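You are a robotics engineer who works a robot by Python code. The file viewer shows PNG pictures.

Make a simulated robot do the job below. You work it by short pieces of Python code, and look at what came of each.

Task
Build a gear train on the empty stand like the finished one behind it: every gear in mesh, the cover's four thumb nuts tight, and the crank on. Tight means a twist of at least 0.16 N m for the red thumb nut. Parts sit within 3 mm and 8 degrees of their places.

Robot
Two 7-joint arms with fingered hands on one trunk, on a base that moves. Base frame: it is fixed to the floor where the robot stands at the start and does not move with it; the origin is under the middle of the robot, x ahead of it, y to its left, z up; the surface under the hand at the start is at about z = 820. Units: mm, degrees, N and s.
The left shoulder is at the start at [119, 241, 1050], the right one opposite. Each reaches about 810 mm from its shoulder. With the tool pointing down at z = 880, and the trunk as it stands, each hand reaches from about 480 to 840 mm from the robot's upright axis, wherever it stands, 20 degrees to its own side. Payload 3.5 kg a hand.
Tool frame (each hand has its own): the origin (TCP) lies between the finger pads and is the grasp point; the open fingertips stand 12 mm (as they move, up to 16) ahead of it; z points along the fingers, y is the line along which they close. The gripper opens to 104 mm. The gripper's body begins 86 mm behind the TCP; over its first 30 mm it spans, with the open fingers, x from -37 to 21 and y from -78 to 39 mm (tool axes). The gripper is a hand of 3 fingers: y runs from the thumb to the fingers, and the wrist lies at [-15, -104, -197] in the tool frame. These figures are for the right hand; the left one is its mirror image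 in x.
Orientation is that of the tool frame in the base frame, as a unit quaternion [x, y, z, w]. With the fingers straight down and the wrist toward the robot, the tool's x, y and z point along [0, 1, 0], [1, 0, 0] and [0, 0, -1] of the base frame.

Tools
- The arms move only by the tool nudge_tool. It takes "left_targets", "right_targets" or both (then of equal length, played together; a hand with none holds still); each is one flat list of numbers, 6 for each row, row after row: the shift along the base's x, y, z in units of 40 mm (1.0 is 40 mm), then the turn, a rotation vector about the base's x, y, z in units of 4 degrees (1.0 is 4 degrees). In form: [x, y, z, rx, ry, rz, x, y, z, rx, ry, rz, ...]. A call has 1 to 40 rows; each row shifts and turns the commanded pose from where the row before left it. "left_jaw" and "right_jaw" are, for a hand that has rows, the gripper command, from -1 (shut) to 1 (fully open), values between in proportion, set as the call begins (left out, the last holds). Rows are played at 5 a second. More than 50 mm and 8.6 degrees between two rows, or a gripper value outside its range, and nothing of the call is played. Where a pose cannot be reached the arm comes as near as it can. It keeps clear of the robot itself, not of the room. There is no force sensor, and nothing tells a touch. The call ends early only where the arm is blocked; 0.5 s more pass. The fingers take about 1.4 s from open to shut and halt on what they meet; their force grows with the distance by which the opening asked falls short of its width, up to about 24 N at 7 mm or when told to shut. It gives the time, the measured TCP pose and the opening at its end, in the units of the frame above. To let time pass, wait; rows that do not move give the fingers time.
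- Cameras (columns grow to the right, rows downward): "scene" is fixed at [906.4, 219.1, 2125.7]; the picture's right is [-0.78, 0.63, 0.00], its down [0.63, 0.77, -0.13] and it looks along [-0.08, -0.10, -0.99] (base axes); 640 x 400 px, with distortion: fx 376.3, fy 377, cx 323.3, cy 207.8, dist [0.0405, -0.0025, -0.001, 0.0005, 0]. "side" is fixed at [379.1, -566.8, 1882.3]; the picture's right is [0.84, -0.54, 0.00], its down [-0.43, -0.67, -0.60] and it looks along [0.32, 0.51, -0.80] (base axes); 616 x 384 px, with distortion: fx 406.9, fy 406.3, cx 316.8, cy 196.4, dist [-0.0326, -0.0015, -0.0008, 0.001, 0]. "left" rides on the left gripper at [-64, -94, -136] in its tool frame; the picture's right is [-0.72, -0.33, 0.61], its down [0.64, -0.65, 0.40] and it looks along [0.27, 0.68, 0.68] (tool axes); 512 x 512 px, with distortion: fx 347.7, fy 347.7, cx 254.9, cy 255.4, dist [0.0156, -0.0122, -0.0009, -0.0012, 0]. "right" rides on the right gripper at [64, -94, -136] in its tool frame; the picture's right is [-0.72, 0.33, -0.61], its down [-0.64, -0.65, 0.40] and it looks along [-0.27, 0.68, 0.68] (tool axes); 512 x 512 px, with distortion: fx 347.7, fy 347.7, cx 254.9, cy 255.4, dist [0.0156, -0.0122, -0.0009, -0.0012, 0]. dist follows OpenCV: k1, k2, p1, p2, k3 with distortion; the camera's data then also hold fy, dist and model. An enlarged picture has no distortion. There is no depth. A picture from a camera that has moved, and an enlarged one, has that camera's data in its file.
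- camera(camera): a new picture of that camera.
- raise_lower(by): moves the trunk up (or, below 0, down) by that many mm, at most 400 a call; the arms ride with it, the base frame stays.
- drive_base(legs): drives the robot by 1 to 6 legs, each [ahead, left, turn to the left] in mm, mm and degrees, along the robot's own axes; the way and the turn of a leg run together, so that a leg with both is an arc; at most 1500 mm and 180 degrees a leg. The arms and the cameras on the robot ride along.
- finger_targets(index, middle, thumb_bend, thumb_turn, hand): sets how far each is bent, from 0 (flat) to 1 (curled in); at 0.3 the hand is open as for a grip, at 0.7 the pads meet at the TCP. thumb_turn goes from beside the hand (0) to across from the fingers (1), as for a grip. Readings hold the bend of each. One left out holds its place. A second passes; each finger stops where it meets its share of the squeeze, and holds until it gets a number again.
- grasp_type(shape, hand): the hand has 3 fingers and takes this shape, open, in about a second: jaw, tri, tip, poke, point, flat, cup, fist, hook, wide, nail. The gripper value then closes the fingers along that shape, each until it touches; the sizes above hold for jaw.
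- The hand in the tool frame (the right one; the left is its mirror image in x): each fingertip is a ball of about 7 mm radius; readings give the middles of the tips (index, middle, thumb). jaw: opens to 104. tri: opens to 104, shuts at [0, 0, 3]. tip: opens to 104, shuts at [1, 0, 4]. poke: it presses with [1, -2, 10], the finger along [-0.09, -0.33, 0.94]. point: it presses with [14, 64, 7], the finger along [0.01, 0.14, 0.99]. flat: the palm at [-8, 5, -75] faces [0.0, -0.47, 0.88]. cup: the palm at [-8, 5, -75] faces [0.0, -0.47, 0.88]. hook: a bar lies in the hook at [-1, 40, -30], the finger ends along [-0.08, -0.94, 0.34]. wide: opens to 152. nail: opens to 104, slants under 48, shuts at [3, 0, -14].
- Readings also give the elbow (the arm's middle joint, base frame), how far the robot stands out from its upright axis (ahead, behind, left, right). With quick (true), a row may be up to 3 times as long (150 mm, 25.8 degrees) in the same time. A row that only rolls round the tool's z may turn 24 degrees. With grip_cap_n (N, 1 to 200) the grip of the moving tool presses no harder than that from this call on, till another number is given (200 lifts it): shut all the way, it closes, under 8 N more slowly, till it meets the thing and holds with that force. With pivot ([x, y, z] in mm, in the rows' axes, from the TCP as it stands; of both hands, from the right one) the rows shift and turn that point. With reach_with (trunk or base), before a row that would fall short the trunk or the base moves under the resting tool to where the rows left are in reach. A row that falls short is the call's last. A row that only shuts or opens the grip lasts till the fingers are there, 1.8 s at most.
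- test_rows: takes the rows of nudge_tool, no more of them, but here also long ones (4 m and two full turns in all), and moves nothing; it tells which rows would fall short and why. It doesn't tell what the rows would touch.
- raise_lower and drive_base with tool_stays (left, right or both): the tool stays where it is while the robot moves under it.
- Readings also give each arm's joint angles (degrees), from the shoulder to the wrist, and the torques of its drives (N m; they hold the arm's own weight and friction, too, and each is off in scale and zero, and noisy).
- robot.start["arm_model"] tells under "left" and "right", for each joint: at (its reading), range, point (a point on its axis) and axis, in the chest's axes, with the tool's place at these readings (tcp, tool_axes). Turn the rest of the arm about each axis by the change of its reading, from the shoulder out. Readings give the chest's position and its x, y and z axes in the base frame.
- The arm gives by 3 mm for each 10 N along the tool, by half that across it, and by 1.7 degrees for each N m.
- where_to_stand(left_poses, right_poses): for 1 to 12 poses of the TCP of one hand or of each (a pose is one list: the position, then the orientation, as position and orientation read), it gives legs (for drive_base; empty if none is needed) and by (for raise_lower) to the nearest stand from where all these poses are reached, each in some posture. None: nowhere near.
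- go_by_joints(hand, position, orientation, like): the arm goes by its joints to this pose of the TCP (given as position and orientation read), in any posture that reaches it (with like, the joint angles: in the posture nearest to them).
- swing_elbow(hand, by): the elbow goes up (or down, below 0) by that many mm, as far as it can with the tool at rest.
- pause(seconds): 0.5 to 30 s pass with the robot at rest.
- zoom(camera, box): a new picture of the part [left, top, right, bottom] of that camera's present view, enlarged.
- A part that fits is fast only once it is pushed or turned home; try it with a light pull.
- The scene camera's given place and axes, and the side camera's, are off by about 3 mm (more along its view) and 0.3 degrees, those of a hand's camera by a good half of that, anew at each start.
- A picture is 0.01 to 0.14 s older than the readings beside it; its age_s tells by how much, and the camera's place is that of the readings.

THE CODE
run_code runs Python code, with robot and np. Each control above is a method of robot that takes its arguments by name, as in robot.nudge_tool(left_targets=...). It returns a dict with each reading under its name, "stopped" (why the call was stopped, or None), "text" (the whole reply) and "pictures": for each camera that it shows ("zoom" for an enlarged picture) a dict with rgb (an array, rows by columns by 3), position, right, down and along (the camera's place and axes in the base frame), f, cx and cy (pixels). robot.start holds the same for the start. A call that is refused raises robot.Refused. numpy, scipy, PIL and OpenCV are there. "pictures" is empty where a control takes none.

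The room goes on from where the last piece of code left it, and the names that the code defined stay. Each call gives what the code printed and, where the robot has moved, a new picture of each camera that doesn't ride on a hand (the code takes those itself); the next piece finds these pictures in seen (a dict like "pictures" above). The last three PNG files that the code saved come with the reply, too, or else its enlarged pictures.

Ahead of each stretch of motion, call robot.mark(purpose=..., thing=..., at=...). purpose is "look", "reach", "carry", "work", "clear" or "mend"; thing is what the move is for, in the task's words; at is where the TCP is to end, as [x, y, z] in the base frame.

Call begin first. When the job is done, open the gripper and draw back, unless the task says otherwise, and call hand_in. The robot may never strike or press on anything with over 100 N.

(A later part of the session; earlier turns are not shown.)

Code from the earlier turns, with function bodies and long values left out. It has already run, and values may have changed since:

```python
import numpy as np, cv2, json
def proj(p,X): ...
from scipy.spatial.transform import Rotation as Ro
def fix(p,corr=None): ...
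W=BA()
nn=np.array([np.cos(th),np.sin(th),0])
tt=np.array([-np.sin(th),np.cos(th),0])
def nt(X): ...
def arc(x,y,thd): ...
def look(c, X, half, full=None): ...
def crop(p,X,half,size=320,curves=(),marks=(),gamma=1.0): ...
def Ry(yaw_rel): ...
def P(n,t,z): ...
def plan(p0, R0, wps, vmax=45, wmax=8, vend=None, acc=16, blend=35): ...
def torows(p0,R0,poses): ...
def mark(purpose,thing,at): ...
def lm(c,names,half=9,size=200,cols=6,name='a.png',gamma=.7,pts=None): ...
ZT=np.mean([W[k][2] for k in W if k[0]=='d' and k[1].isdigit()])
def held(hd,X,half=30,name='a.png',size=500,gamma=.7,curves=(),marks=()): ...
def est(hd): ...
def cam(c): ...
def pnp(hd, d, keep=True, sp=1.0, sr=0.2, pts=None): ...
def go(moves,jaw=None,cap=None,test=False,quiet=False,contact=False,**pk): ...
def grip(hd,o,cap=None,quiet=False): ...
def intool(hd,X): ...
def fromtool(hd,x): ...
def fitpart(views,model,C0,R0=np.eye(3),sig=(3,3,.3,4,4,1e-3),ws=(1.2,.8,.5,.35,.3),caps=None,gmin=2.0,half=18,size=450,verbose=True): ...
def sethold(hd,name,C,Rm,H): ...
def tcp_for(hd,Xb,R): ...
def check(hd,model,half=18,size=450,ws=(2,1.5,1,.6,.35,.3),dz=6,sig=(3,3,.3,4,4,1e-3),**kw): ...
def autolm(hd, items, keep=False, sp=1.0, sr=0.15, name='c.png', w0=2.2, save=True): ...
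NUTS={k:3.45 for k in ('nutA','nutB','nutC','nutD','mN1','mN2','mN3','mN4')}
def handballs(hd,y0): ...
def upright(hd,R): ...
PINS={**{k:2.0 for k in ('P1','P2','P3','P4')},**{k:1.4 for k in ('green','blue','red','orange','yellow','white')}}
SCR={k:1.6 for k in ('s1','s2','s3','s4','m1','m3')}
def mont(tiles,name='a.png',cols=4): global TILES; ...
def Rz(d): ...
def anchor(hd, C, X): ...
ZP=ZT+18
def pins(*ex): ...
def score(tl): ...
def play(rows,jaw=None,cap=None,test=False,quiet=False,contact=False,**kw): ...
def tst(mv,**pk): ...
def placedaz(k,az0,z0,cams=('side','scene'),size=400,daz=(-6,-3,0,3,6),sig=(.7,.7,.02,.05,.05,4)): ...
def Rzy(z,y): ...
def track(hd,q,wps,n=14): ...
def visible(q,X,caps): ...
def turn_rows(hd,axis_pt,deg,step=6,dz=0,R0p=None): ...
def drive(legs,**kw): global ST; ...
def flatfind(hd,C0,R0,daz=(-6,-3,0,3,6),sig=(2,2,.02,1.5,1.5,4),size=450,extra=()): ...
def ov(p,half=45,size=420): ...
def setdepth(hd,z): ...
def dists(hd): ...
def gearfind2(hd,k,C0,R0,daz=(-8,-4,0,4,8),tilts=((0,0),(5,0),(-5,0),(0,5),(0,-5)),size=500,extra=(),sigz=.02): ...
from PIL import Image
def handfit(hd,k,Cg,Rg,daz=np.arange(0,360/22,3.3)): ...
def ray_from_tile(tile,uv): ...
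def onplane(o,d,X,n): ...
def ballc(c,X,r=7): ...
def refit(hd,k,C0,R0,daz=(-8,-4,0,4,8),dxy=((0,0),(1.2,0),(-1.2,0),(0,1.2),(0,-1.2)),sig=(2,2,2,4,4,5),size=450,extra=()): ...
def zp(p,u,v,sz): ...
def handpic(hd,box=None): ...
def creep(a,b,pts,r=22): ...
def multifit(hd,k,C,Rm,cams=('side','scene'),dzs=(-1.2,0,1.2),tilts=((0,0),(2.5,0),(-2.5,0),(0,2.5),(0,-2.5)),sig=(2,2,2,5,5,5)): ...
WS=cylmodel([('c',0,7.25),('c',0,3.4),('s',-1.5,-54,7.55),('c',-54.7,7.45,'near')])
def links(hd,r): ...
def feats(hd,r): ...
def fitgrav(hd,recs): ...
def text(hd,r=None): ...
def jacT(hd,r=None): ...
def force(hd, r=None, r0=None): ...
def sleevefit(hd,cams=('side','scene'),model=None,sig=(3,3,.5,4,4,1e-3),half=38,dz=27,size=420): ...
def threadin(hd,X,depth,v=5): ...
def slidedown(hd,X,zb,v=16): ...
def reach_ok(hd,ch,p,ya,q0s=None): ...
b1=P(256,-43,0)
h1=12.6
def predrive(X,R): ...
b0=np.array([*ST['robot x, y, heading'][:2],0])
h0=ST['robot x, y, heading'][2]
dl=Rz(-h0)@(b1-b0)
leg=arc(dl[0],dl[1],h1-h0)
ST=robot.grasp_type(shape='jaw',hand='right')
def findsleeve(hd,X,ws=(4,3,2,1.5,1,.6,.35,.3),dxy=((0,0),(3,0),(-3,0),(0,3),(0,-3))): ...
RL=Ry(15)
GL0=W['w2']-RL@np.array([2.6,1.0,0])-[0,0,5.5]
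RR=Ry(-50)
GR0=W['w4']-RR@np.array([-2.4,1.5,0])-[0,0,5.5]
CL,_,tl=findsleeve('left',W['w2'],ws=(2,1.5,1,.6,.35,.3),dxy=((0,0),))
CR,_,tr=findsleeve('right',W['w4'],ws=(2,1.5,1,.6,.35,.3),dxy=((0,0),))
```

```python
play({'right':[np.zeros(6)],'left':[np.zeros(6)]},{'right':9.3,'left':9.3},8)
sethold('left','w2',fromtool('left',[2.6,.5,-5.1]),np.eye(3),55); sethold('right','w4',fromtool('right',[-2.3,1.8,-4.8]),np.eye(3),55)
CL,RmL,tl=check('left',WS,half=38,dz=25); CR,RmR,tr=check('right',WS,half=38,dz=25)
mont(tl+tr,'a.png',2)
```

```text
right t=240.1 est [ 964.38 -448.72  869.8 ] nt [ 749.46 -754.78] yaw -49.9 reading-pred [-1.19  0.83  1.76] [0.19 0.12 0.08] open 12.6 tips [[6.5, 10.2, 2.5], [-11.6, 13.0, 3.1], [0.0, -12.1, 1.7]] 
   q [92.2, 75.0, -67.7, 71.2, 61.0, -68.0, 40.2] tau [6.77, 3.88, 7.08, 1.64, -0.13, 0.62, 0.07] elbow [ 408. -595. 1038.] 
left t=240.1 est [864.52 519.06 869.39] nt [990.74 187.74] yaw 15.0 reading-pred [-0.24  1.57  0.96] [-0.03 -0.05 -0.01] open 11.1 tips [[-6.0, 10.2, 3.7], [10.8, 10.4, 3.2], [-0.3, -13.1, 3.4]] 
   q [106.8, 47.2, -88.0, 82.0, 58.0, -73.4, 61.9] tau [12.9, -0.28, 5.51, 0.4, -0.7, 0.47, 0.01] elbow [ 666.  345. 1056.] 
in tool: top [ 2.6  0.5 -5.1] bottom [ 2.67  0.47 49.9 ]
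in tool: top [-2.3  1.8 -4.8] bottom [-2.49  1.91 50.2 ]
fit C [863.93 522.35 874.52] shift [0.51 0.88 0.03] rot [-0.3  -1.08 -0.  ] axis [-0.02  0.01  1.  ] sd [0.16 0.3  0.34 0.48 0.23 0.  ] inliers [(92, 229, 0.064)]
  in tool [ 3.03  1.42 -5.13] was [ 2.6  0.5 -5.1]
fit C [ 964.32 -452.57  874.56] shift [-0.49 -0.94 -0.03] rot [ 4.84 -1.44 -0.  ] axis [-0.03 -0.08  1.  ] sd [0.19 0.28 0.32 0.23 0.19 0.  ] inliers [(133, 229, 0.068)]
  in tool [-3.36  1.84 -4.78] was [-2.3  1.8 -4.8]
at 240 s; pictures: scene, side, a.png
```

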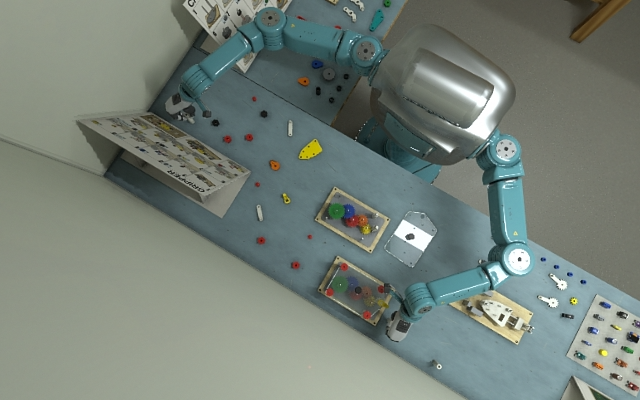

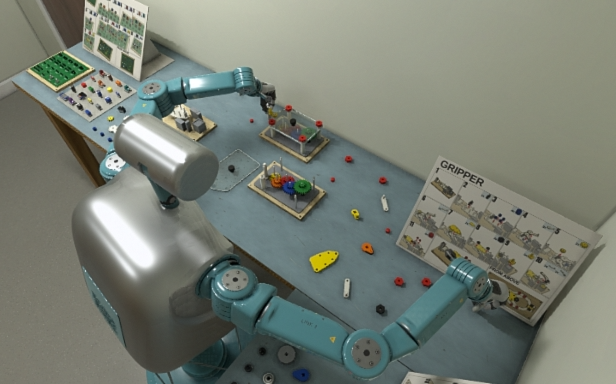

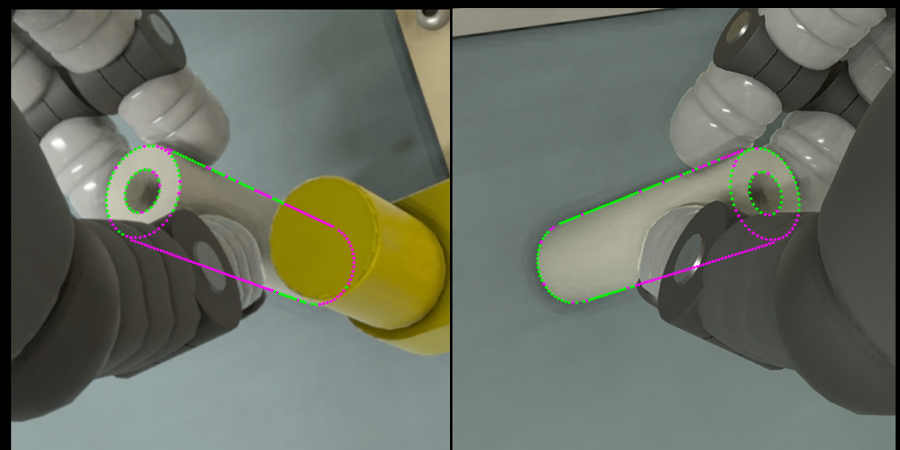

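```python
sethold('left','w2',CL,RmL,55); sethold('right','w4',CR,RmR,55)
pl,Rl=est('left'); pr,Rr=est('right')
RL=upright('left',Ry(35)); A=tcp_for('left',W['P4']+[0,0,8],RL)
RR=upright('right',Ry(-45)); B=P(725,-400,965)
mv={'left':[(pl+[0,0,40],Rl,14),(pl+[0,0,112]-nn*15,Rl,30),(A+[0,0,22]+nn*15+tt*20,RL,35),(A,RL,10)],
    'right':[(pr+[0,0,40],Rr,14),(pr+[0,0,85]-nn*10,Rr,25),(B,RR,35)]}
mark('carry','white sleeve',A)
go(mv,blend=20)
d=autolm('left',pins('P4','s3'),sr=.1)
C1,R1,tl1=sleevefit('left',cams=('side','scene')); print(W['P4']); mont(tl1,'a.png',3)
```

```text
in tool: top [ 3.03  1.42 -5.13] bottom [ 2.26  2.07 49.86]
in tool: top [-3.36  1.84 -4.78] bottom [ 1.16  0.85 50.03]
left t=244.1 est [768.93 251.98 960.57] nt [808.62 -29.74] yaw 35.0 reading-pred [-1.4   1.55  1.01] [-0.32 -0.07 -0.05] open 7.8 tips [[-6.0, 10.2, 3.7], [10.9, 11.0, 3.5], [-0.4, -15.3, 2.8]] 
   q [136.4, 16.1, -105.1, 101.1, 87.6, -99.6, 121.4] tau [11.8, 0.89, 4.7, -1.75, -0.79, -0.34, -0.05] elbow [ 674.  197. 1196.] 
right t=244.1 est [ 819.03 -124.36  964.78] nt [ 725.36 -400.16] yaw -45.0 reading-pred [0.76 0.74 0.7 ] [-0.26  0.13 -0.1 ] open 10.5 tips [[5.7, 10.1, 4.1], [-11.0, 10.4, 3.3], [-0.5, -12.6, 2.7]] 
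   q [118.9, 54.1, -82.3, 123.2, 68.5, -113.8, 94.9] tau [7.34, -1.43, 6.91, -0.82, -0.28, -0.03, 0.03] elbow [ 506. -548. 1101.] 
pnp left shift [ 0.01 -0.66 -1.23 -0.05  0.03  0.02] sd [0.15 0.17 0.32 0.07 0.08 0.05] res mm 0.59 -> p [768.94 251.32 959.34] yaw 35.01 tilt 1.08
fit C [766.48 252.86 964.7 ] shift [-0.02  0.26 -0.29] rot [ 0.05 -0.05 -0.  ] axis [0.01 0.01 1.  ] sd [0.08 0.25 0.25 0.27 0.13 0.  ] inliers [(106, 229, 0.07), (18, 229, 0.11), (18, 229, 0.085)]
one view: top [ 2.8  -0.42 -5.61] bottom [765.81 252.27 909.99] | all: top [ 2.96 -0.22 -5.32] bottom [765.84 252.57 909.7 ]
[768.02 254.75 902.64]
at 244 s; pictures: scene, side, c.png, a.png
```

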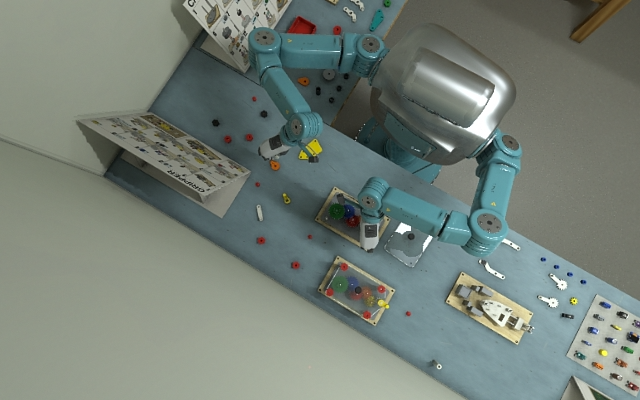

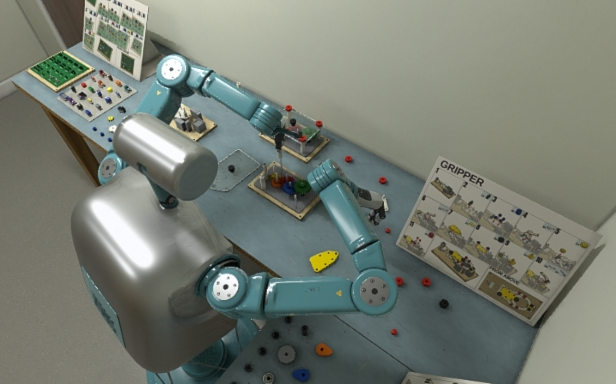

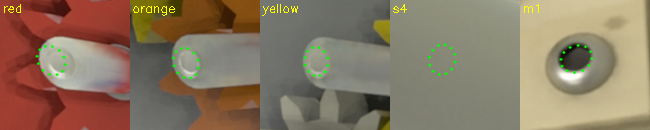

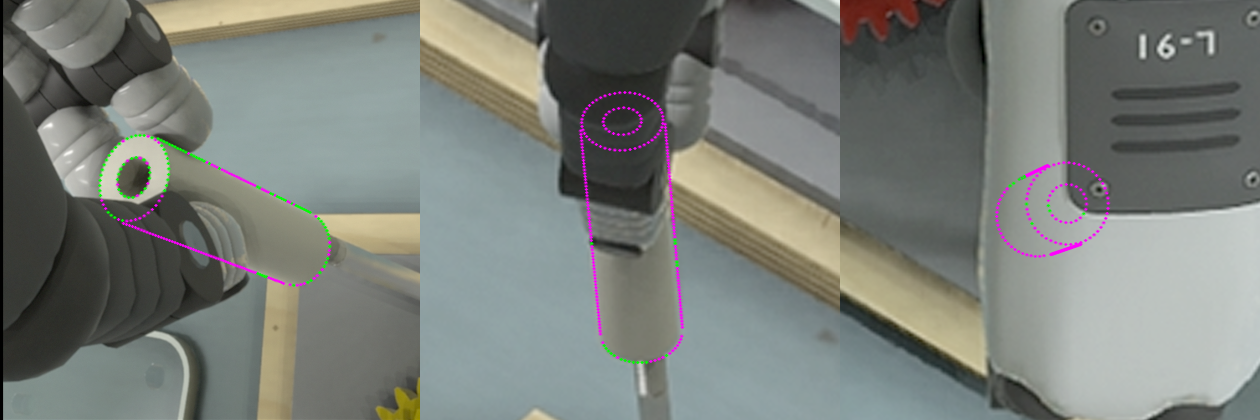

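```python
pl=cam('left'); q=fix(pl); im=cv2.resize(pl['rgb'],(1024,1024),interpolation=cv2.INTER_CUBIC)
for k in list(PINS)+list(SCR)+list(NUTS):
    if (W[k]-q['position'])@q['along']>20:
        u,v=proj(q,W[k])[0]*2+.5
        if 0<u<1024 and 0<v<1024: cv2.circle(im,(int(u),int(v)),2,(255,0,255),-1); cv2.putText(im,k,(int(u)+5,int(v)-5),0,.5,(255,0,255),1)
Image.fromarray(im).save('a.png'); print(PINS)
```

```text
{'P1': 2.0, 'P2': 2.0, 'P3': 2.0, 'P4': 2.0, 'green': 1.4, 'blue': 1.4, 'red': 1.4, 'orange': 1.4, 'yellow': 1.4}
at 244 s; pictures: a.png
```

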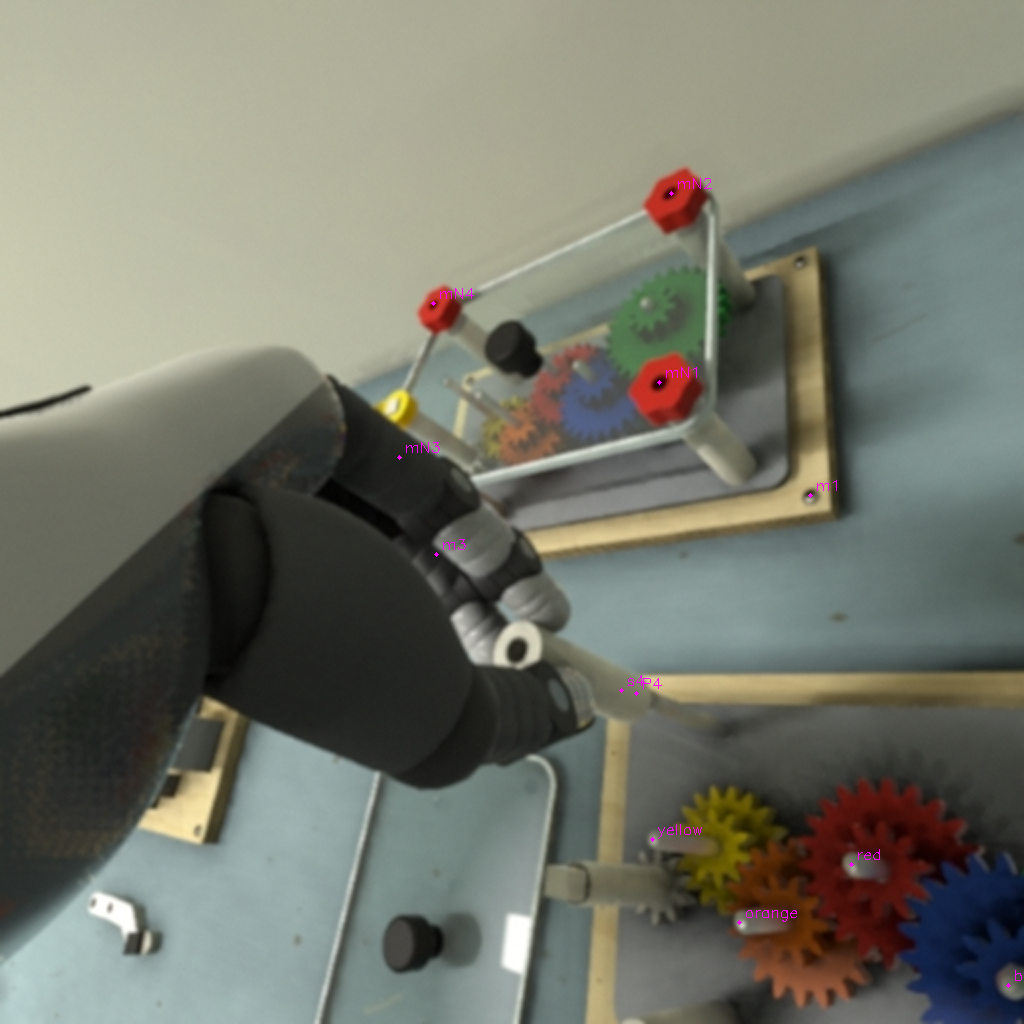

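```python
tl=lm('left',['red','orange','yellow','blue','m1','mN1','mN2','mN4'],half=6,size=300,cols=4)
```

```text
at 244 s; pictures: a.png
```

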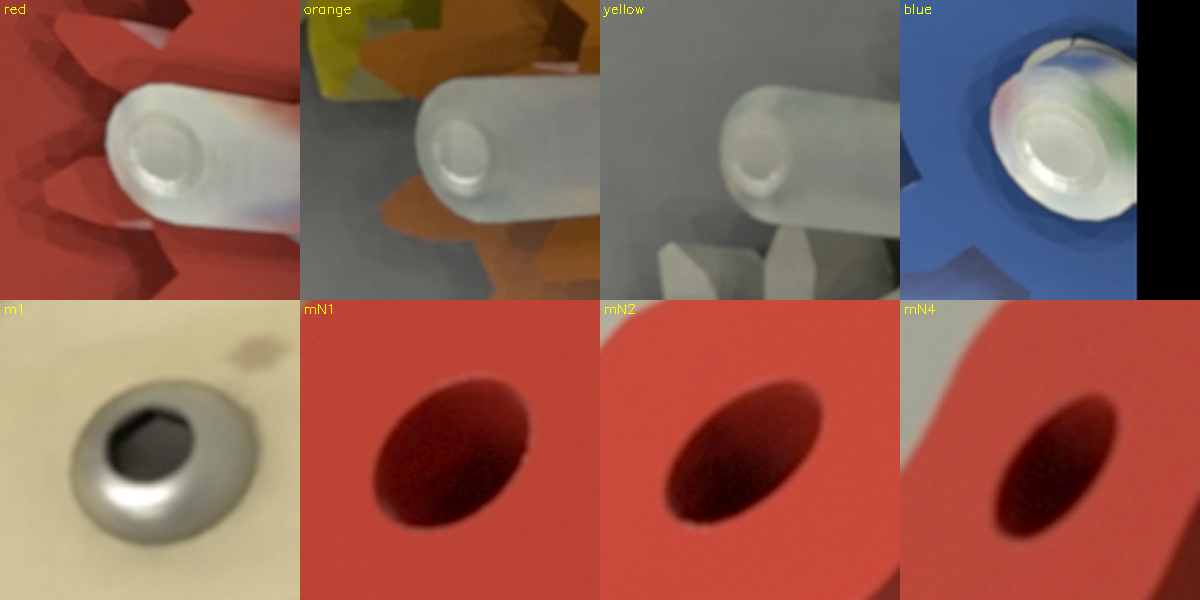

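```python
pnp('left',{'red':(163,154),'orange':(458,153),'yellow':(758,152),'blue':(1058,151),'m1':(150,443),'mN1':(452,452),'mN2':(744,452),'mN4':(1056,467)},keep=False,sr=.1)
C1,R1,tl1=sleevefit('left',cams=('side',)); print(W['P4'])
sethold('left','w2',C1,R1,55)
r0=ST; mark('carry','white sleeve',[*W['P4'][:2],ZP+52])
threadin('left',W['P4'],8); print('force',force('left',ST,r0))
C2,R2,tl2=check('left',WS,half=38,dz=25,size=420); mont(tl1+tl2,'a.png',3)
```

```text
pnp left shift [ 0.11  0.07  0.12  0.15  0.1  -0.1 ] sd [0.09 0.08 0.17 0.06 0.06 0.02] res mm 0.28 -> p [769.05 251.39 959.46] yaw 34.91 tilt 1.15
fit C [766.62 253.06 964.7 ] shift [-0.01  0.36 -0.4 ] rot [-0.14 -0.01  0.  ] axis [0.01 0.01 1.  ] sd [0.09 0.42 0.45 0.24 0.15 0.  ] inliers [(101, 229, 0.06), (15, 229, 0.111)]
one view: top [ 2.82 -0.38 -5.58] bottom [765.84 252.48 910.1 ] | all: top [ 3.03 -0.09 -5.19] bottom [765.83 252.71 909.7 ]
[768.02 254.75 902.64]
in tool: top [ 3.03 -0.09 -5.19] bottom [ 2.65 -0.1  49.81]
left t=245.6 est [771.14 253.45 944.44] nt [811.2  -29.12] yaw 34.9 reading-pred [-2.14  1.77  1.7 ] [-0.22  0.05  0.05] open 8.0 tips [[-6.0, 10.2, 3.7], [10.9, 11.0, 3.5], [-0.4, -15.3, 2.8]] 
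   q [134.8, 16.3, -105.9, 101.9, 86.0, -98.6, 122.3] tau [11.61, 0.25, 4.54, -1.56, -0.9, -0.3, 0.07] elbow [ 677.  197. 1190.] 
force [ 1.12 -0.31 -1.04]
fit C [768.71 254.36 950.34] shift [-0.01 -0.76  0.67] rot [ 0.62 -0.15 -0.  ] axis [ 0.01 -0.    1.  ] sd [0.08 0.88 1.   0.39 0.13 0.  ] inliers [(117, 229, 0.046)]
  in tool [ 2.61 -0.73 -5.86] was [ 3.03 -0.09 -5.19]
at 246 s; pictures: scene, side, a.png
```

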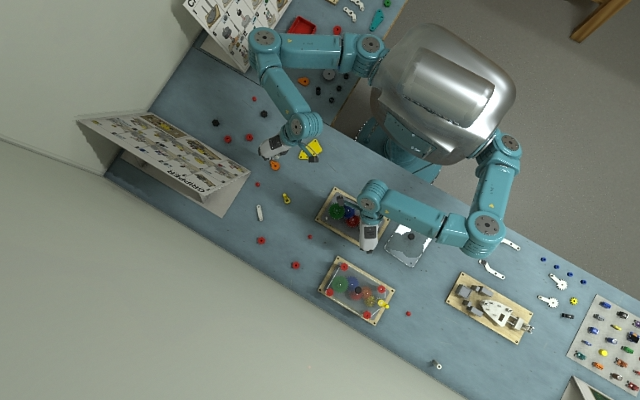

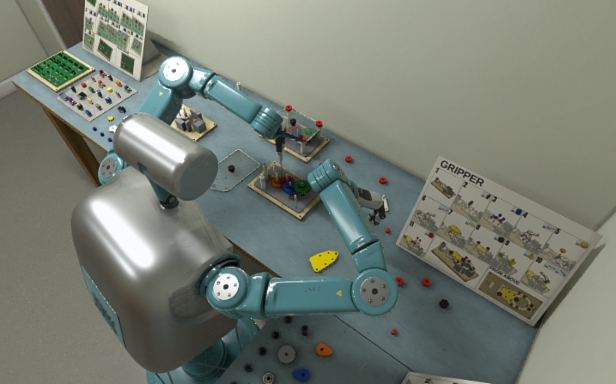

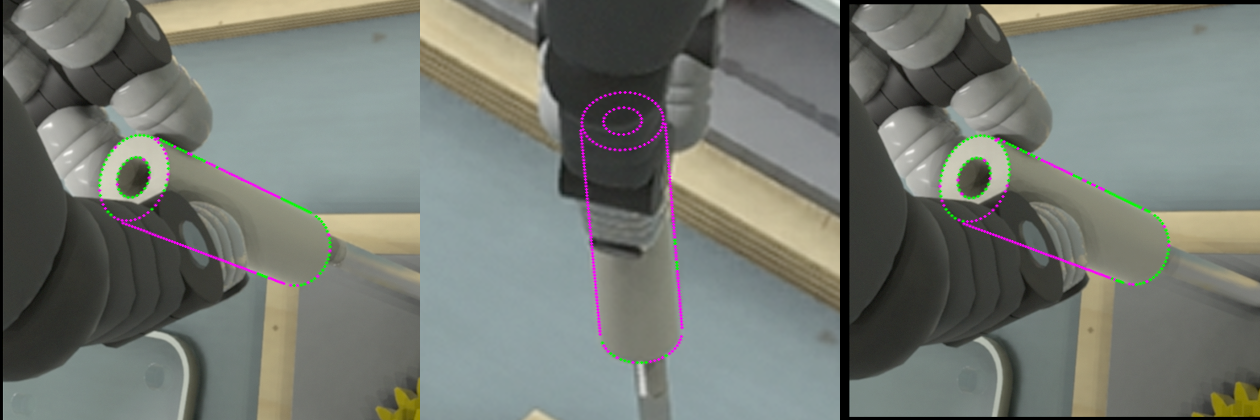

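```python
r0=ST; slidedown('left',W['P4'],ZP+2); print('force',force('left',ST,r0))
p,R=est('left'); mark('clear','white sleeve',p+[0,0,45])
grip('left',24,quiet=True)
for ya in (55,60,65,70):
    R=Ry(ya); G=W['w3']-R@np.array([2.6,1,0])-[0,0,5.5]; B=handballs('left',20); X=B[:,:3]@R.T+G; e=X@nn+B[:,3]; j=e.argmax(); 
    body=np.array([[x,y,z] for x in(-21,37) for y in (-78,39) for z in (-86,-116)])@R.T+G
    print(ya,round(e.max(),1),B[j].round(),(body@nn).max().round(1))
pz=look('scene',W['w3']+nn*15,70); t1=crop(pz,W['w3']+nn*15,70,600,curves=[np.array([P(1076,t,ZT) for t in np.linspace(320,440,40)])]); mont([t1],'a.png',1)
```

```text
left t=247.1 est [770.45 253.07 889.15] nt [810.42 -29.24] yaw 34.9 reading-pred [0.35 1.12 1.5 ] [0.05 0.09 0.04] open 7.9 tips [[-6.0, 10.2, 3.7], [10.9, 11.0, 3.5], [-0.4, -15.3, 2.8]] 
   q [129.0, 15.7, -109.1, 104.4, 80.6, -95.7, 127.5] tau [11.94, 0.19, 4.7, -1.15, -0.84, -0.33, 0.05] elbow [ 693.  192. 1161.] 
force [-0.2  -0.09  0.25]
55 1071.1 [ -8.  40. -31.   9.] 1071.8
60 1068.7 [ -8.  40. -31.   9.] 1070.2
65 1072.9 [ -64.  -94. -136.   22.] 1068.2
70 1082.8 [ -64.  -94. -136.   22.] 1065.9
at 248 s; pictures: scene, side, a.png
```

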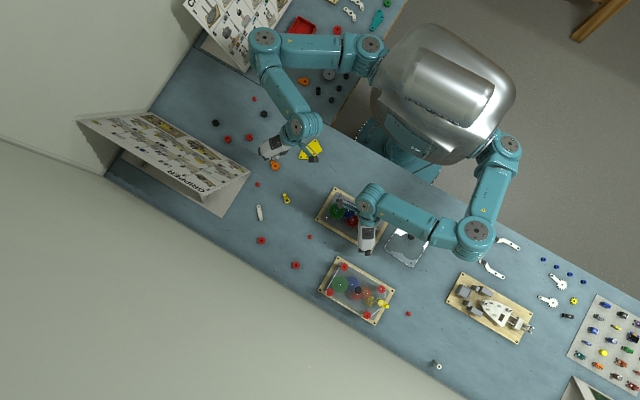

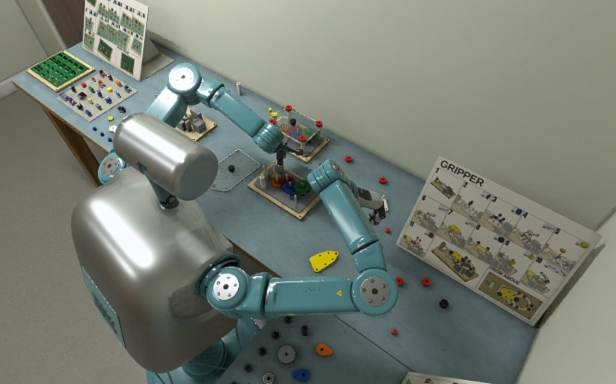

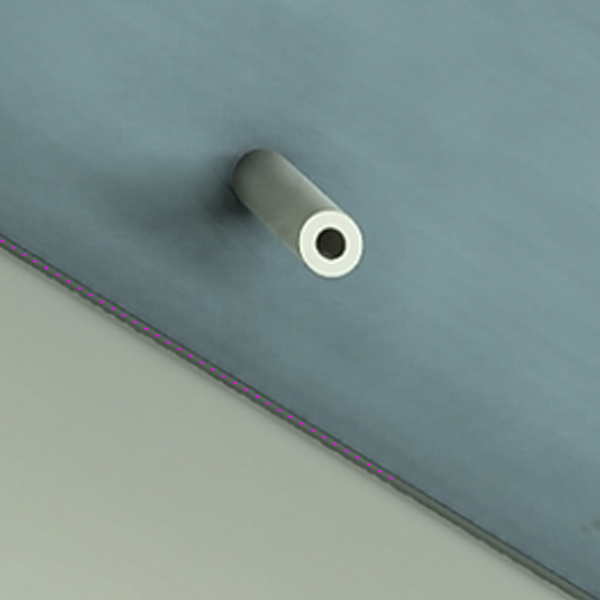

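```python
R3=Ro.from_rotvec(tt*np.radians(-5)).as_matrix()@Ry(60)
G3=W['w3']-[0,0,9]-R3@np.array([2.6,1,3.5]); H3=G3+[0,0,32]-nn*3
B=handballs('left',20); X=B[:,:3]@R3.T+G3; print((X@nn+B[:,3]).max())
p,R=est('left'); pr,Rr=est('right')
RR=upright('right',Ry(-50)); A=tcp_for('right',W['P1']+[0,0,8],RR)
mv={'left':[(p+[0,0,20],R,14),(p+[0,0,62],R,30),(P(860,200,955),Ry(52),45),(H3-nn*45+[0,0,14]-tt*10,R3,40),(H3,R3,14)],
    'right':[(pr+tt*20,Rr,3),(A+[0,0,6]-tt*25,RR,22),(A,RR,10)]}
print(tst(mv,blend=18))
rows={hd:plan(*est(hd),w,blend=18) for hd,w in mv.items()}
def wristp(pR,hd): return pR[0]+pR[1]@np.array([-15 if hd=='right' else 15,-104,-197])
def mind(a,b):
    A_=handballs('right',15); B_=handballs('left',15); XA=A_[:,:3]@a[1].T+a[0]; XB=B_[:,:3]@b[1].T+b[0]; return (np.linalg.norm(XA[:,None]-XB[None],axis=2)-A_[:,3][:,None]-B_[:,3][None]).min()
for i in range(0,max(len(v) for v in rows.values()),2):
    a=rows['right'][min(i,len(rows['right'])-1)]; b=rows['left'][min(i,len(rows['left'])-1)]; print(i,nt(a[0]).round(),nt(b[0]).round(),round(mind(a,b)))
```

```text
1065.534938363415
ok
0 [ 725. -398.  965.] [810. -29. 897.] 121
2 [ 725. -392.  965.] [810. -29. 932.] 107
4 [ 725. -387.  965.] [823.  29. 952.] 158
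6 [ 725. -381.  965.] [841. 114. 954.] 240
8 [ 724. -353.  965.] [861. 198. 954.] 302
10 [ 723. -310.  965.] [904. 260. 941.] 325
12 [ 721. -267.  966.] [949. 321. 926.] 351
14 [ 719. -225.  966.] [985. 365. 915.] 363
16 [ 718. -185.  966.] [1010.  374.  907.] 347
18 [ 718. -166.  962.] [1029.  378.  901.] 345
at 248 s; pictures: scene, side
```

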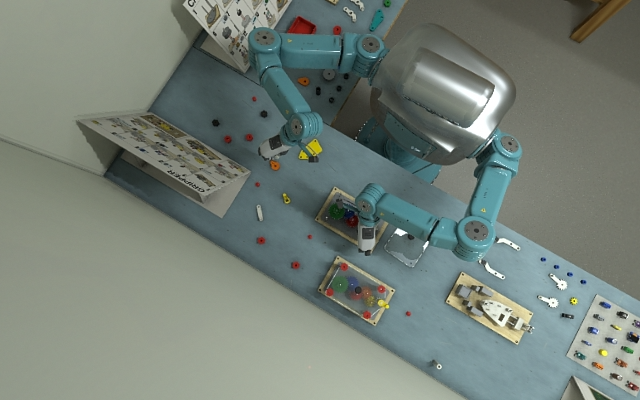

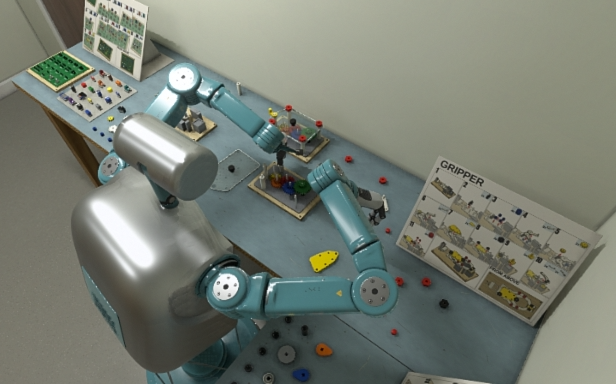

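```python
mark('carry','white sleeve',A)
go(mv,blend=18)
d=autolm('right',pins('P1','P3','P4'),sr=.1)
C1,R1,tl1=sleevefit('right',cams=('side','scene')); print(W['P1'])
CL,_,tl=findsleeve('left',W['w3'])
mont(tl1+tl,'a.png',2)
```

```text
left t=252.9 est [834.54 711.03 901.18] nt [1029.06  378.23] yaw 60.1 reading-pred [-0.45  2.36  1.36] [-0.04  0.17 -0.02] open 25.5 tips [[-5.9, 19.0, 4.8], [11.1, 19.2, 3.8], [0.3, -19.8, 2.5]] 
   q [121.7, 42.0, -116.7, 48.8, 71.5, -71.8, 80.2] tau [14.01, -1.3, 3.37, -1.04, -0.92, 0.35, 0.07] elbow [ 669.  327. 1103.] 
right t=252.9 est [728.4   99.09 960.77] nt [ 717.68 -159.15] yaw -49.9 reading-pred [-0.63  1.63  1.68] [-0.22  0.01  0.22] open 8.7 tips [[5.7, 10.1, 4.1], [-11.0, 10.6, 3.2], [1.6, -12.9, 2.6]] 
   q [144.2, 5.8, -105.9, 106.4, 99.7, -100.2, 131.2] tau [8.16, 3.74, 5.5, -2.98, -0.18, -0.57, 0.11] elbow [ 585. -335. 1231.] 
pnp right shift [-0.99  1.07 -0.02 -0.13 -0.09  0.26] sd [0.15 0.12 0.27 0.06 0.06 0.05] res mm 0.24 -> p [727.41 100.16 960.75] yaw -49.60 tilt 5.01
fit C [727.01  98.57 965.49] shift [ 0.02 -0.02 -0.01] rot [ 0.01  0.02 -0.  ] axis [-0.    0.08  1.  ] sd [0.13 0.19 0.2  0.18 0.16 0.  ] inliers [(129, 229, 0.051), (9, 229, 0.115), (2, 229, 0.139)]
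one view: top [-1.98  0.51 -4.59] bottom [727.23  94.08 910.68] | all: top [-1.98  0.53 -4.58] bottom [727.23  94.08 910.67]
[728.59  95.34 902.69]
left score 626 off [-0.88 -1.19  0.  ] in tool [ 2.14 -0.07 26.71]
Traceback (most recent call last):
  File "code186", line 6, in <module>
    mont(tl1+tl,'a.png',2)
    ~~~~^^^^^^^^^^^^^^^^^^
  File "code56", line 8, in mont
    r,c=divmod(i,cols); im[r*s:(r+1)*s,c*s:(c+1)*s]=t; TILES.append((c*s,r*s,s,p,A))
                        ~~^^^^^^^^^^^^^^^^^^^^^^^^^
ValueError: could not broadcast input array from shape (450,450,3) into shape (420,420,3)
at 253 s; pictures: scene, side, c.png
```

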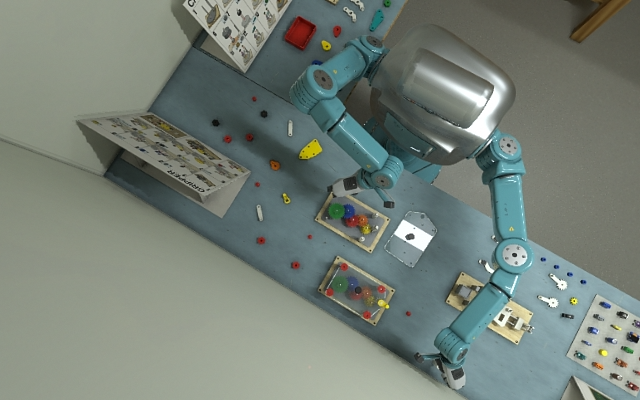

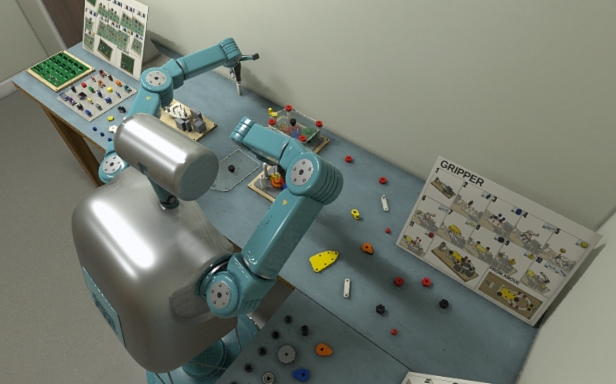

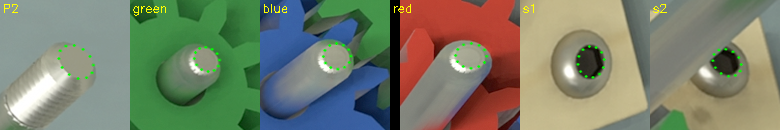

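```python
sethold('right','w4',C1,R1,55); anchor('left',CL,W['w3'])
pr,Rr=est('right'); RR=upright('right',Rr); A=tcp_for('right',W['P1']+[0,0,5],RR)
mark('carry','white sleeve',A)
go({'right':[(A,RR,5)],'left':[(G3+[0,0,18],R3,7),(G3,R3,7)]},blend=4,wmax=8)
d=autolm('right',pins('P1','P3','P4'),sr=.1)
C1,R1,tl1=sleevefit('right',cams=(),size=450); print(W['P1'])
CL,_,tl=findsleeve('left',W['w3'],ws=(2,1.5,1,.6,.35,.3),dxy=((0,0),))
mont(tl1+tl+[held('scene',W['w3']+[0,0,40],90,size=450)],'a.png',3)
```

```text
in tool: top [-1.98  0.53 -4.58] bottom [-1.12  1.76 50.4 ]
anchor left [ 0.88  1.19 -0.  ]
right t=254.6 est [729.01  97.32 958.05] nt [ 717.63 -161.02] yaw -49.6 reading-pred [0.63 0.88 0.  ] [-0.01  0.08 -0.5 ] open 7.9 tips [[5.7, 10.1, 4.1], [-12.1, 11.1, 3.9], [-0.1, -12.8, 2.3]] 
   q [143.6, 9.6, -105.3, 109.7, 98.3, -97.3, 133.8] tau [7.76, 1.9, 5.78, -3.57, -0.19, -0.48, 0.11] elbow [ 585. -357. 1230.] 
left t=254.6 est [837.32 711.64 869.18] nt [1031.88  377.83] yaw 60.1 reading-pred [-0.77  0.52  1.46] [-0.04  0.17 -0.02] open 25.5 tips [[-5.9, 19.0, 4.8], [11.1, 19.2, 3.8], [0.3, -19.8, 2.5]] 
   q [118.0, 41.9, -116.2, 48.6, 70.2, -69.2, 82.6] tau [13.61, -1.7, 3.57, -1.33, -0.8, 0.25, 0.01] elbow [ 672.  324. 1089.] 
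pnp right shift [ 0.79  0.05 -0.37  0.01 -0.   -0.47] sd [0.14 0.1  0.23 0.06 0.06 0.05] res mm 0.19 -> p [729.8   97.37 957.68] yaw -50.10 tilt 1.57
fit C [729.4   95.21 962.21] shift [ 0.03 -0.02 -0.04] rot [-0.    0.03 -0.  ] axis [0.04 0.01 1.  ] sd [0.22 0.41 0.49 0.24 0.18 0.  ] inliers [(131, 229, 0.051)]
one view: top [-2.14  0.59 -4.55] bottom [727.38  94.43 907.29] | all: top [-2.14  0.63 -4.51] bottom [727.38  94.41 907.25]
[728.59  95.34 902.69]
left score 810 off [-1.04  0.09  0.  ] in tool [ 2.76  1.48 -5.38]
at 255 s; pictures: scene, side, c.png, a.png
```

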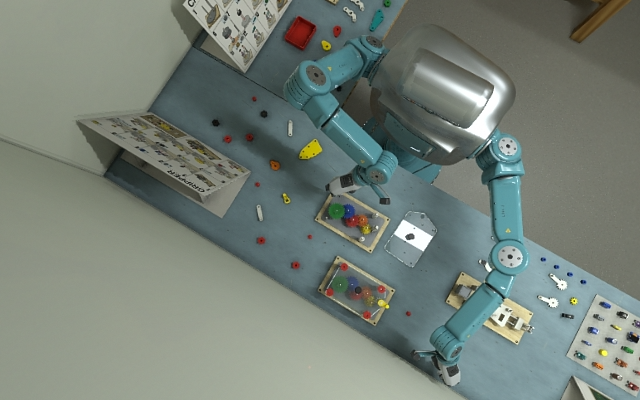

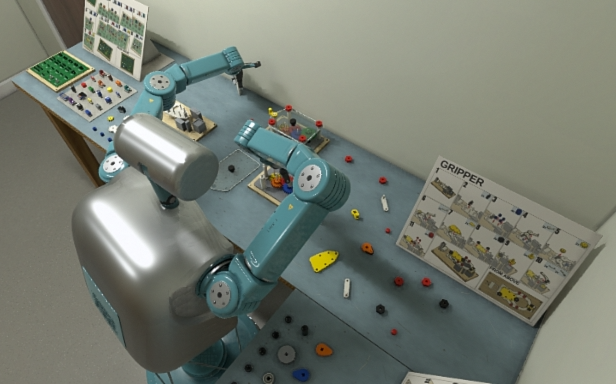

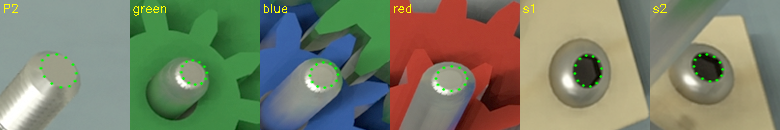

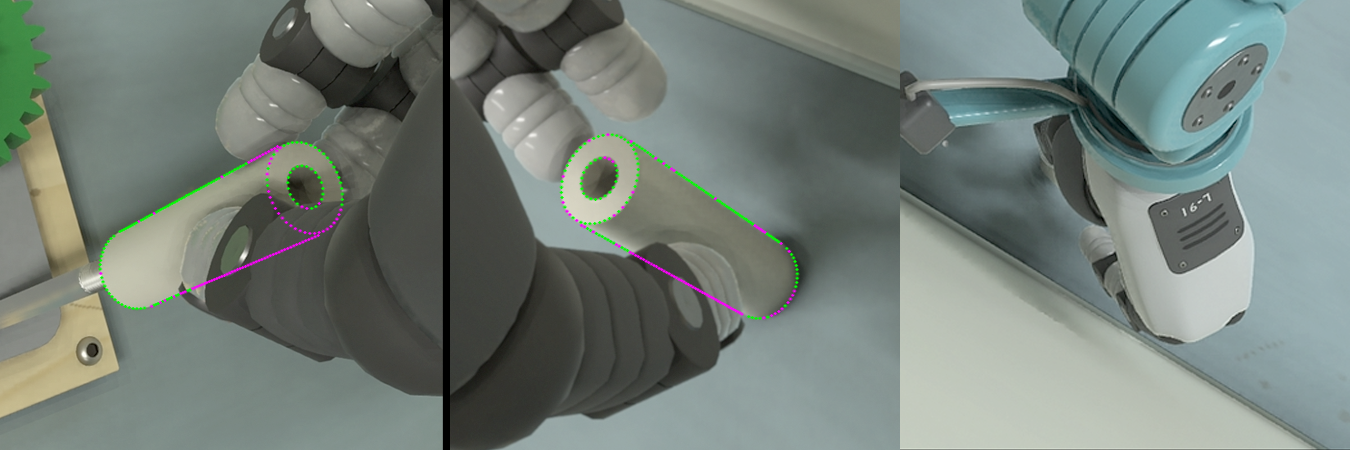

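```python
sethold('right','w4',C1,R1,55)
p,R=est('right'); B=C1-R1[:,2]*55; e=W['P1']-B; a=p+[e[0],e[1],-1.5]; b=a-[0,0,11]+[-.5,-.2,0]
poses=plan(p,R,[(a,R,3)])+[(a,R)]+plan(a,R,[(b,R,4)]); r0=ST
play({'right':torows(p,R,poses),'left':[np.zeros(6)]},{'left':9.3},8); print('force',force('right',ST,r0))
d=autolm('right',pins('P1','P3','P4'),sr=.1,save=False)
C1,R1,tl1=sleevefit('right',cams=(),size=450)
sethold('left','w3',CL,np.eye(3),55); CL,RmL,tl=check('left',WS,half=38,dz=25)
mont(tl1+tl,'a.png',2)
```

```text
in tool: top [-2.14  0.63 -4.51] bottom [-2.98  0.51 50.48]
right t=256.4 est [730.51  98.09 945.14] nt [ 719.31 -160.82] yaw -50.1 reading-pred [-0.1   0.6   0.42] [-0.02  0.07 -0.  ] open 7.9 tips [[5.7, 10.1, 4.1], [-12.1, 11.1, 3.9], [-0.1, -12.8, 2.3]] 
   q [142.4, 9.2, -106.2, 110.4, 97.0, -96.5, 135.2] tau [7.92, 3.19, 5.53, -3.33, -0.22, -0.45, 0.03] elbow [ 587. -356. 1225.] 
left t=256.4 est [837.14 711.56 869.27] nt [1031.69  377.82] yaw 60.1 reading-pred [-0.62  0.76  1.32] [-0.03  0.13 -0.01] open 10.9 tips [[-6.7, 9.7, 3.9], [10.9, 11.3, 3.3], [0.3, -13.1, 2.3]] 
   q [118.0, 41.9, -116.2, 48.6, 70.2, -69.2, 82.6] tau [13.78, -1.3, 3.49, -1.29, -0.83, 0.3, 0.01] elbow [ 672.  324. 1089.] 
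force [ 0.42 -0.85  0.13]
pnp right shift [-0.53 -0.09 -0.11 -0.15 -0.05 -0.06] sd [0.14 0.1  0.24 0.07 0.06 0.05] res mm 0.18 -> p [729.98  98.   945.03] yaw -50.17 tilt 1.54
fit C [729.57  95.75 949.47] shift [ 0.01 -0.02 -0.03] rot [ 0.01  0.01 -0.  ] axis [0.03 0.01 1.  ] sd [0.22 0.4  0.48 0.25 0.18 0.  ] inliers [(126, 229, 0.056)]
one view: top [-2.22  0.65 -4.45] bottom [727.78  95.21 894.53] | all: top [-2.23  0.68 -4.42] bottom [727.79  95.2  894.5 ]
in tool: top [ 2.6   1.58 -5.28] bottom [ 6.69 -0.79 49.52]
fit C [833.46 713.54 874.41] shift [-0.97  0.14  0.01] rot [ 0.46  0.1  -0.  ] axis [ 0.   -0.01  1.  ] sd [0.13 0.29 0.29 0.29 0.17 0.  ] inliers [(117, 229, 0.067)]
  in tool [ 3.58  1.55 -5.36] was [ 2.6   1.58 -5.28]
at 256 s; pictures: scene, side, a.png
```

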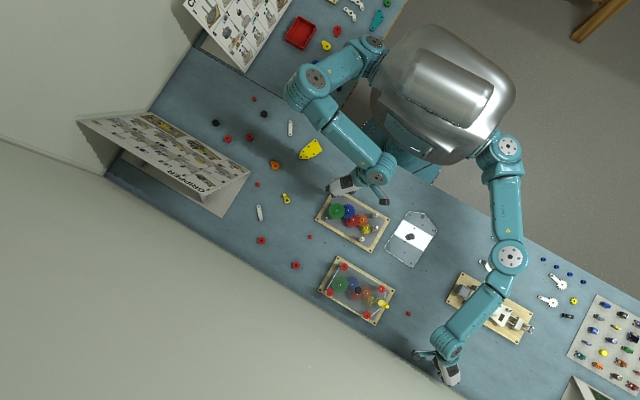

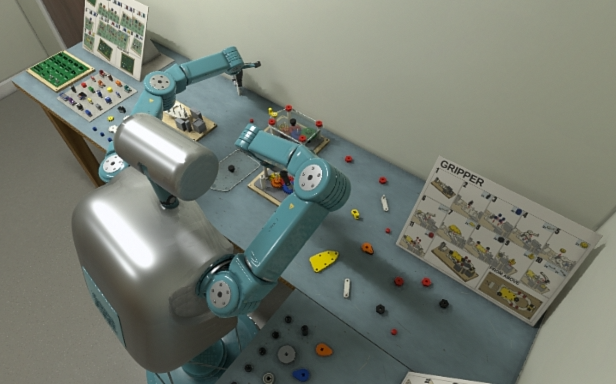

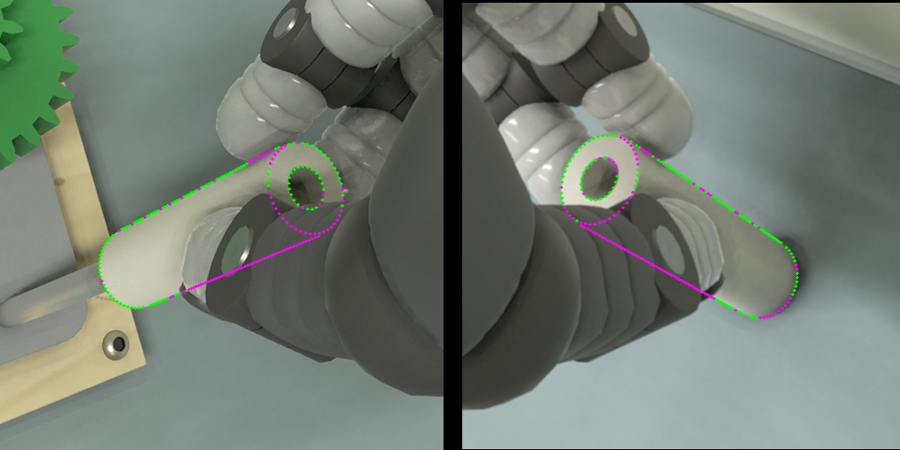

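```python
sethold('right','w4',C1,R1,55); sethold('left','w3',CL,RmL,55)
p,R=est('right'); dd=np.array([*(W['P1']-C1)[:2],0]); b=p+dd+[0,0,ZP+3+55-C1[2]]
pl,Rl=est('left'); r0=ST
go({'right':[(p+dd*.7-[0,0,14],R,8),(b,R,12)],'left':[(pl+[0,0,20]-nn*2,Rl,10),(pl+[0,0,60]-nn*40-tt*15,Rl,25),(P(900,250,975),Ry(52),30)]},blend=10,acc=12); print('force',force('right',ST,r0))
C1,R1,tl1=sleevefit('right',cams=(),size=450)
CL,RmL,tl=check('left',WS,half=38,dz=25,ws=(3,2,1.5,1,.6,.35,.3))
mont(tl1+tl,'a.png',2)
```

```text
in tool: top [-2.23  0.68 -4.42] bottom [-2.64  0.53 50.58]
in tool: top [ 3.58  1.55 -5.36] bottom [ 7.83 -0.4  49.44]
right t=259.3 est [729.12  97.64 890.91] nt [ 717.84 -160.76] yaw -50.2 reading-pred [1.4  1.51 1.71] [0.13 0.12 0.06] open 7.3 tips [[5.7, 10.1, 4.1], [-12.1, 11.1, 3.9], [-0.4, -14.3, 3.3]] 
   q [137.1, 7.0, -111.3, 112.8, 91.5, -92.2, 141.0] tau [8.21, 2.45, 5.24, -2.46, -0.22, -0.64, 0.07] elbow [ 602. -347. 1202.] 
left t=259.3 est [757.47 545.62 974.94] nt [899.5  249.72] yaw 52.1 reading-pred [-0.84 -0.26  0.6 ] [-0.24 -0.08  0.26] open 9.6 tips [[-6.7, 9.7, 3.9], [10.7, 10.4, 4.3], [0.3, -13.1, 2.3]] 
   q [140.1, 51.3, -115.1, 96.5, 74.3, -96.5, 98.5] tau [10.93, -3.14, 5.19, -1.57, -0.79, -0.02, -0.06] elbow [ 621.  369. 1162.] 
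force [ 0.29 -0.35 -0.28]
fit C [728.57  93.92 895.22] shift [ 0.02 -0.04 -0.07] rot [ 0.02 -0.01  0.  ] axis [-0.01  0.04  1.  ] sd [0.29 0.51 0.62 0.37 0.27 0.  ] inliers [(79, 229, 0.072)]
one view: top [-3.54  1.25 -4.34] bottom [729.11  91.85 840.33] | all: top [-3.57  1.29 -4.27] bottom [729.14  91.83 840.26]
fit C [754.18 547.9  980.29] shift [-0.34 -0.29 -0.  ] rot [-1.76 -2.67  0.  ] axis [0.04 0.04 1.  ] sd [0.11 0.27 0.29 0.35 0.18 0.  ] inliers [(103, 229, 0.054)]
  in tool [ 3.81  1.17 -5.36] was [ 3.58  1.55 -5.36]
at 259 s; pictures: scene, side, a.png
```

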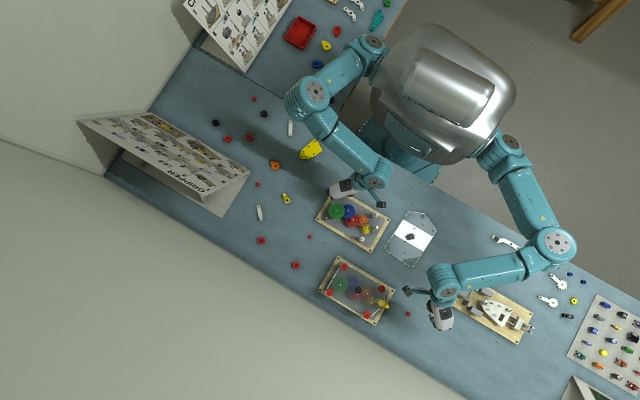

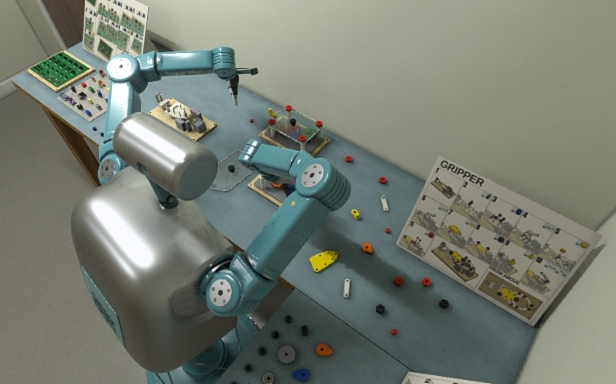

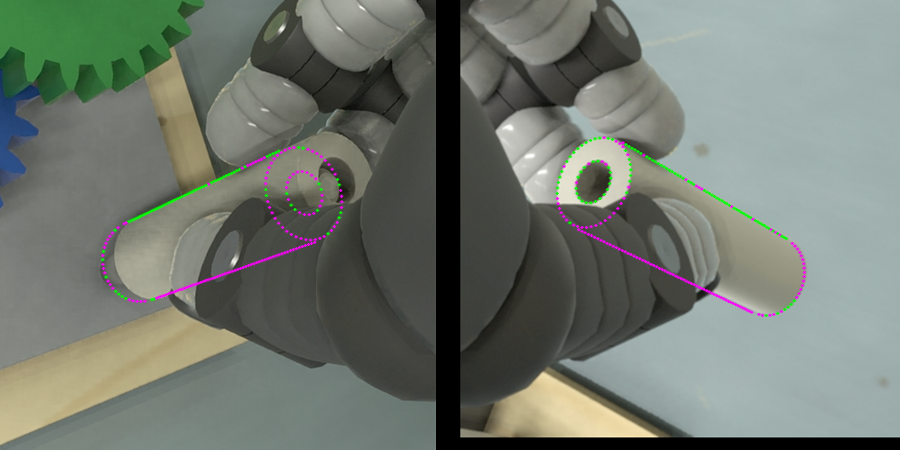

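```python
sethold('left','w3',CL,RmL,55)
p,R=est('right'); mark('clear','white sleeve',p+[0,0,45])
grip('right',24)
X=np.array([*W['P1'][:2],ZP+55]); C1,R1,tl1=fitpart([look('right',X-[0,0,25],40)],WS,X,sig=(2,2,1,1,1,1e-3),ws=(2,1.5,1,.6,.35,.3),half=38); mont(tl1,'a.png',1)
```

```text
in tool: top [ 3.81  1.17 -5.36] bottom [ 5.12 -1.61 49.56]
right t=260.7 est [729.23  97.68 890.94] nt [ 717.97 -160.76] yaw -50.2 reading-pred [1.38 1.36 1.69] [0.12 0.11 0.06] open 25.0 tips [[6.1, 18.7, 3.8], [-11.3, 19.1, 4.2], [0.0, -20.3, 3.6]] 
   q [137.1, 7.0, -111.3, 112.9, 91.5, -92.2, 141.0] tau [8.25, 2.21, 5.55, -2.48, -0.21, -0.49, 0.06] elbow [ 602. -347. 1202.] 
fit C [727.11  95.8  892.1 ] shift [-1.48  0.46 -0.23] rot [-0.52 -0.23  0.  ] axis [-0.    0.01  1.  ] sd [0.44 0.85 1.24 0.32 0.22 0.  ] inliers [(129, 229, 0.057)]
at 261 s; pictures: scene, side, a.png
```

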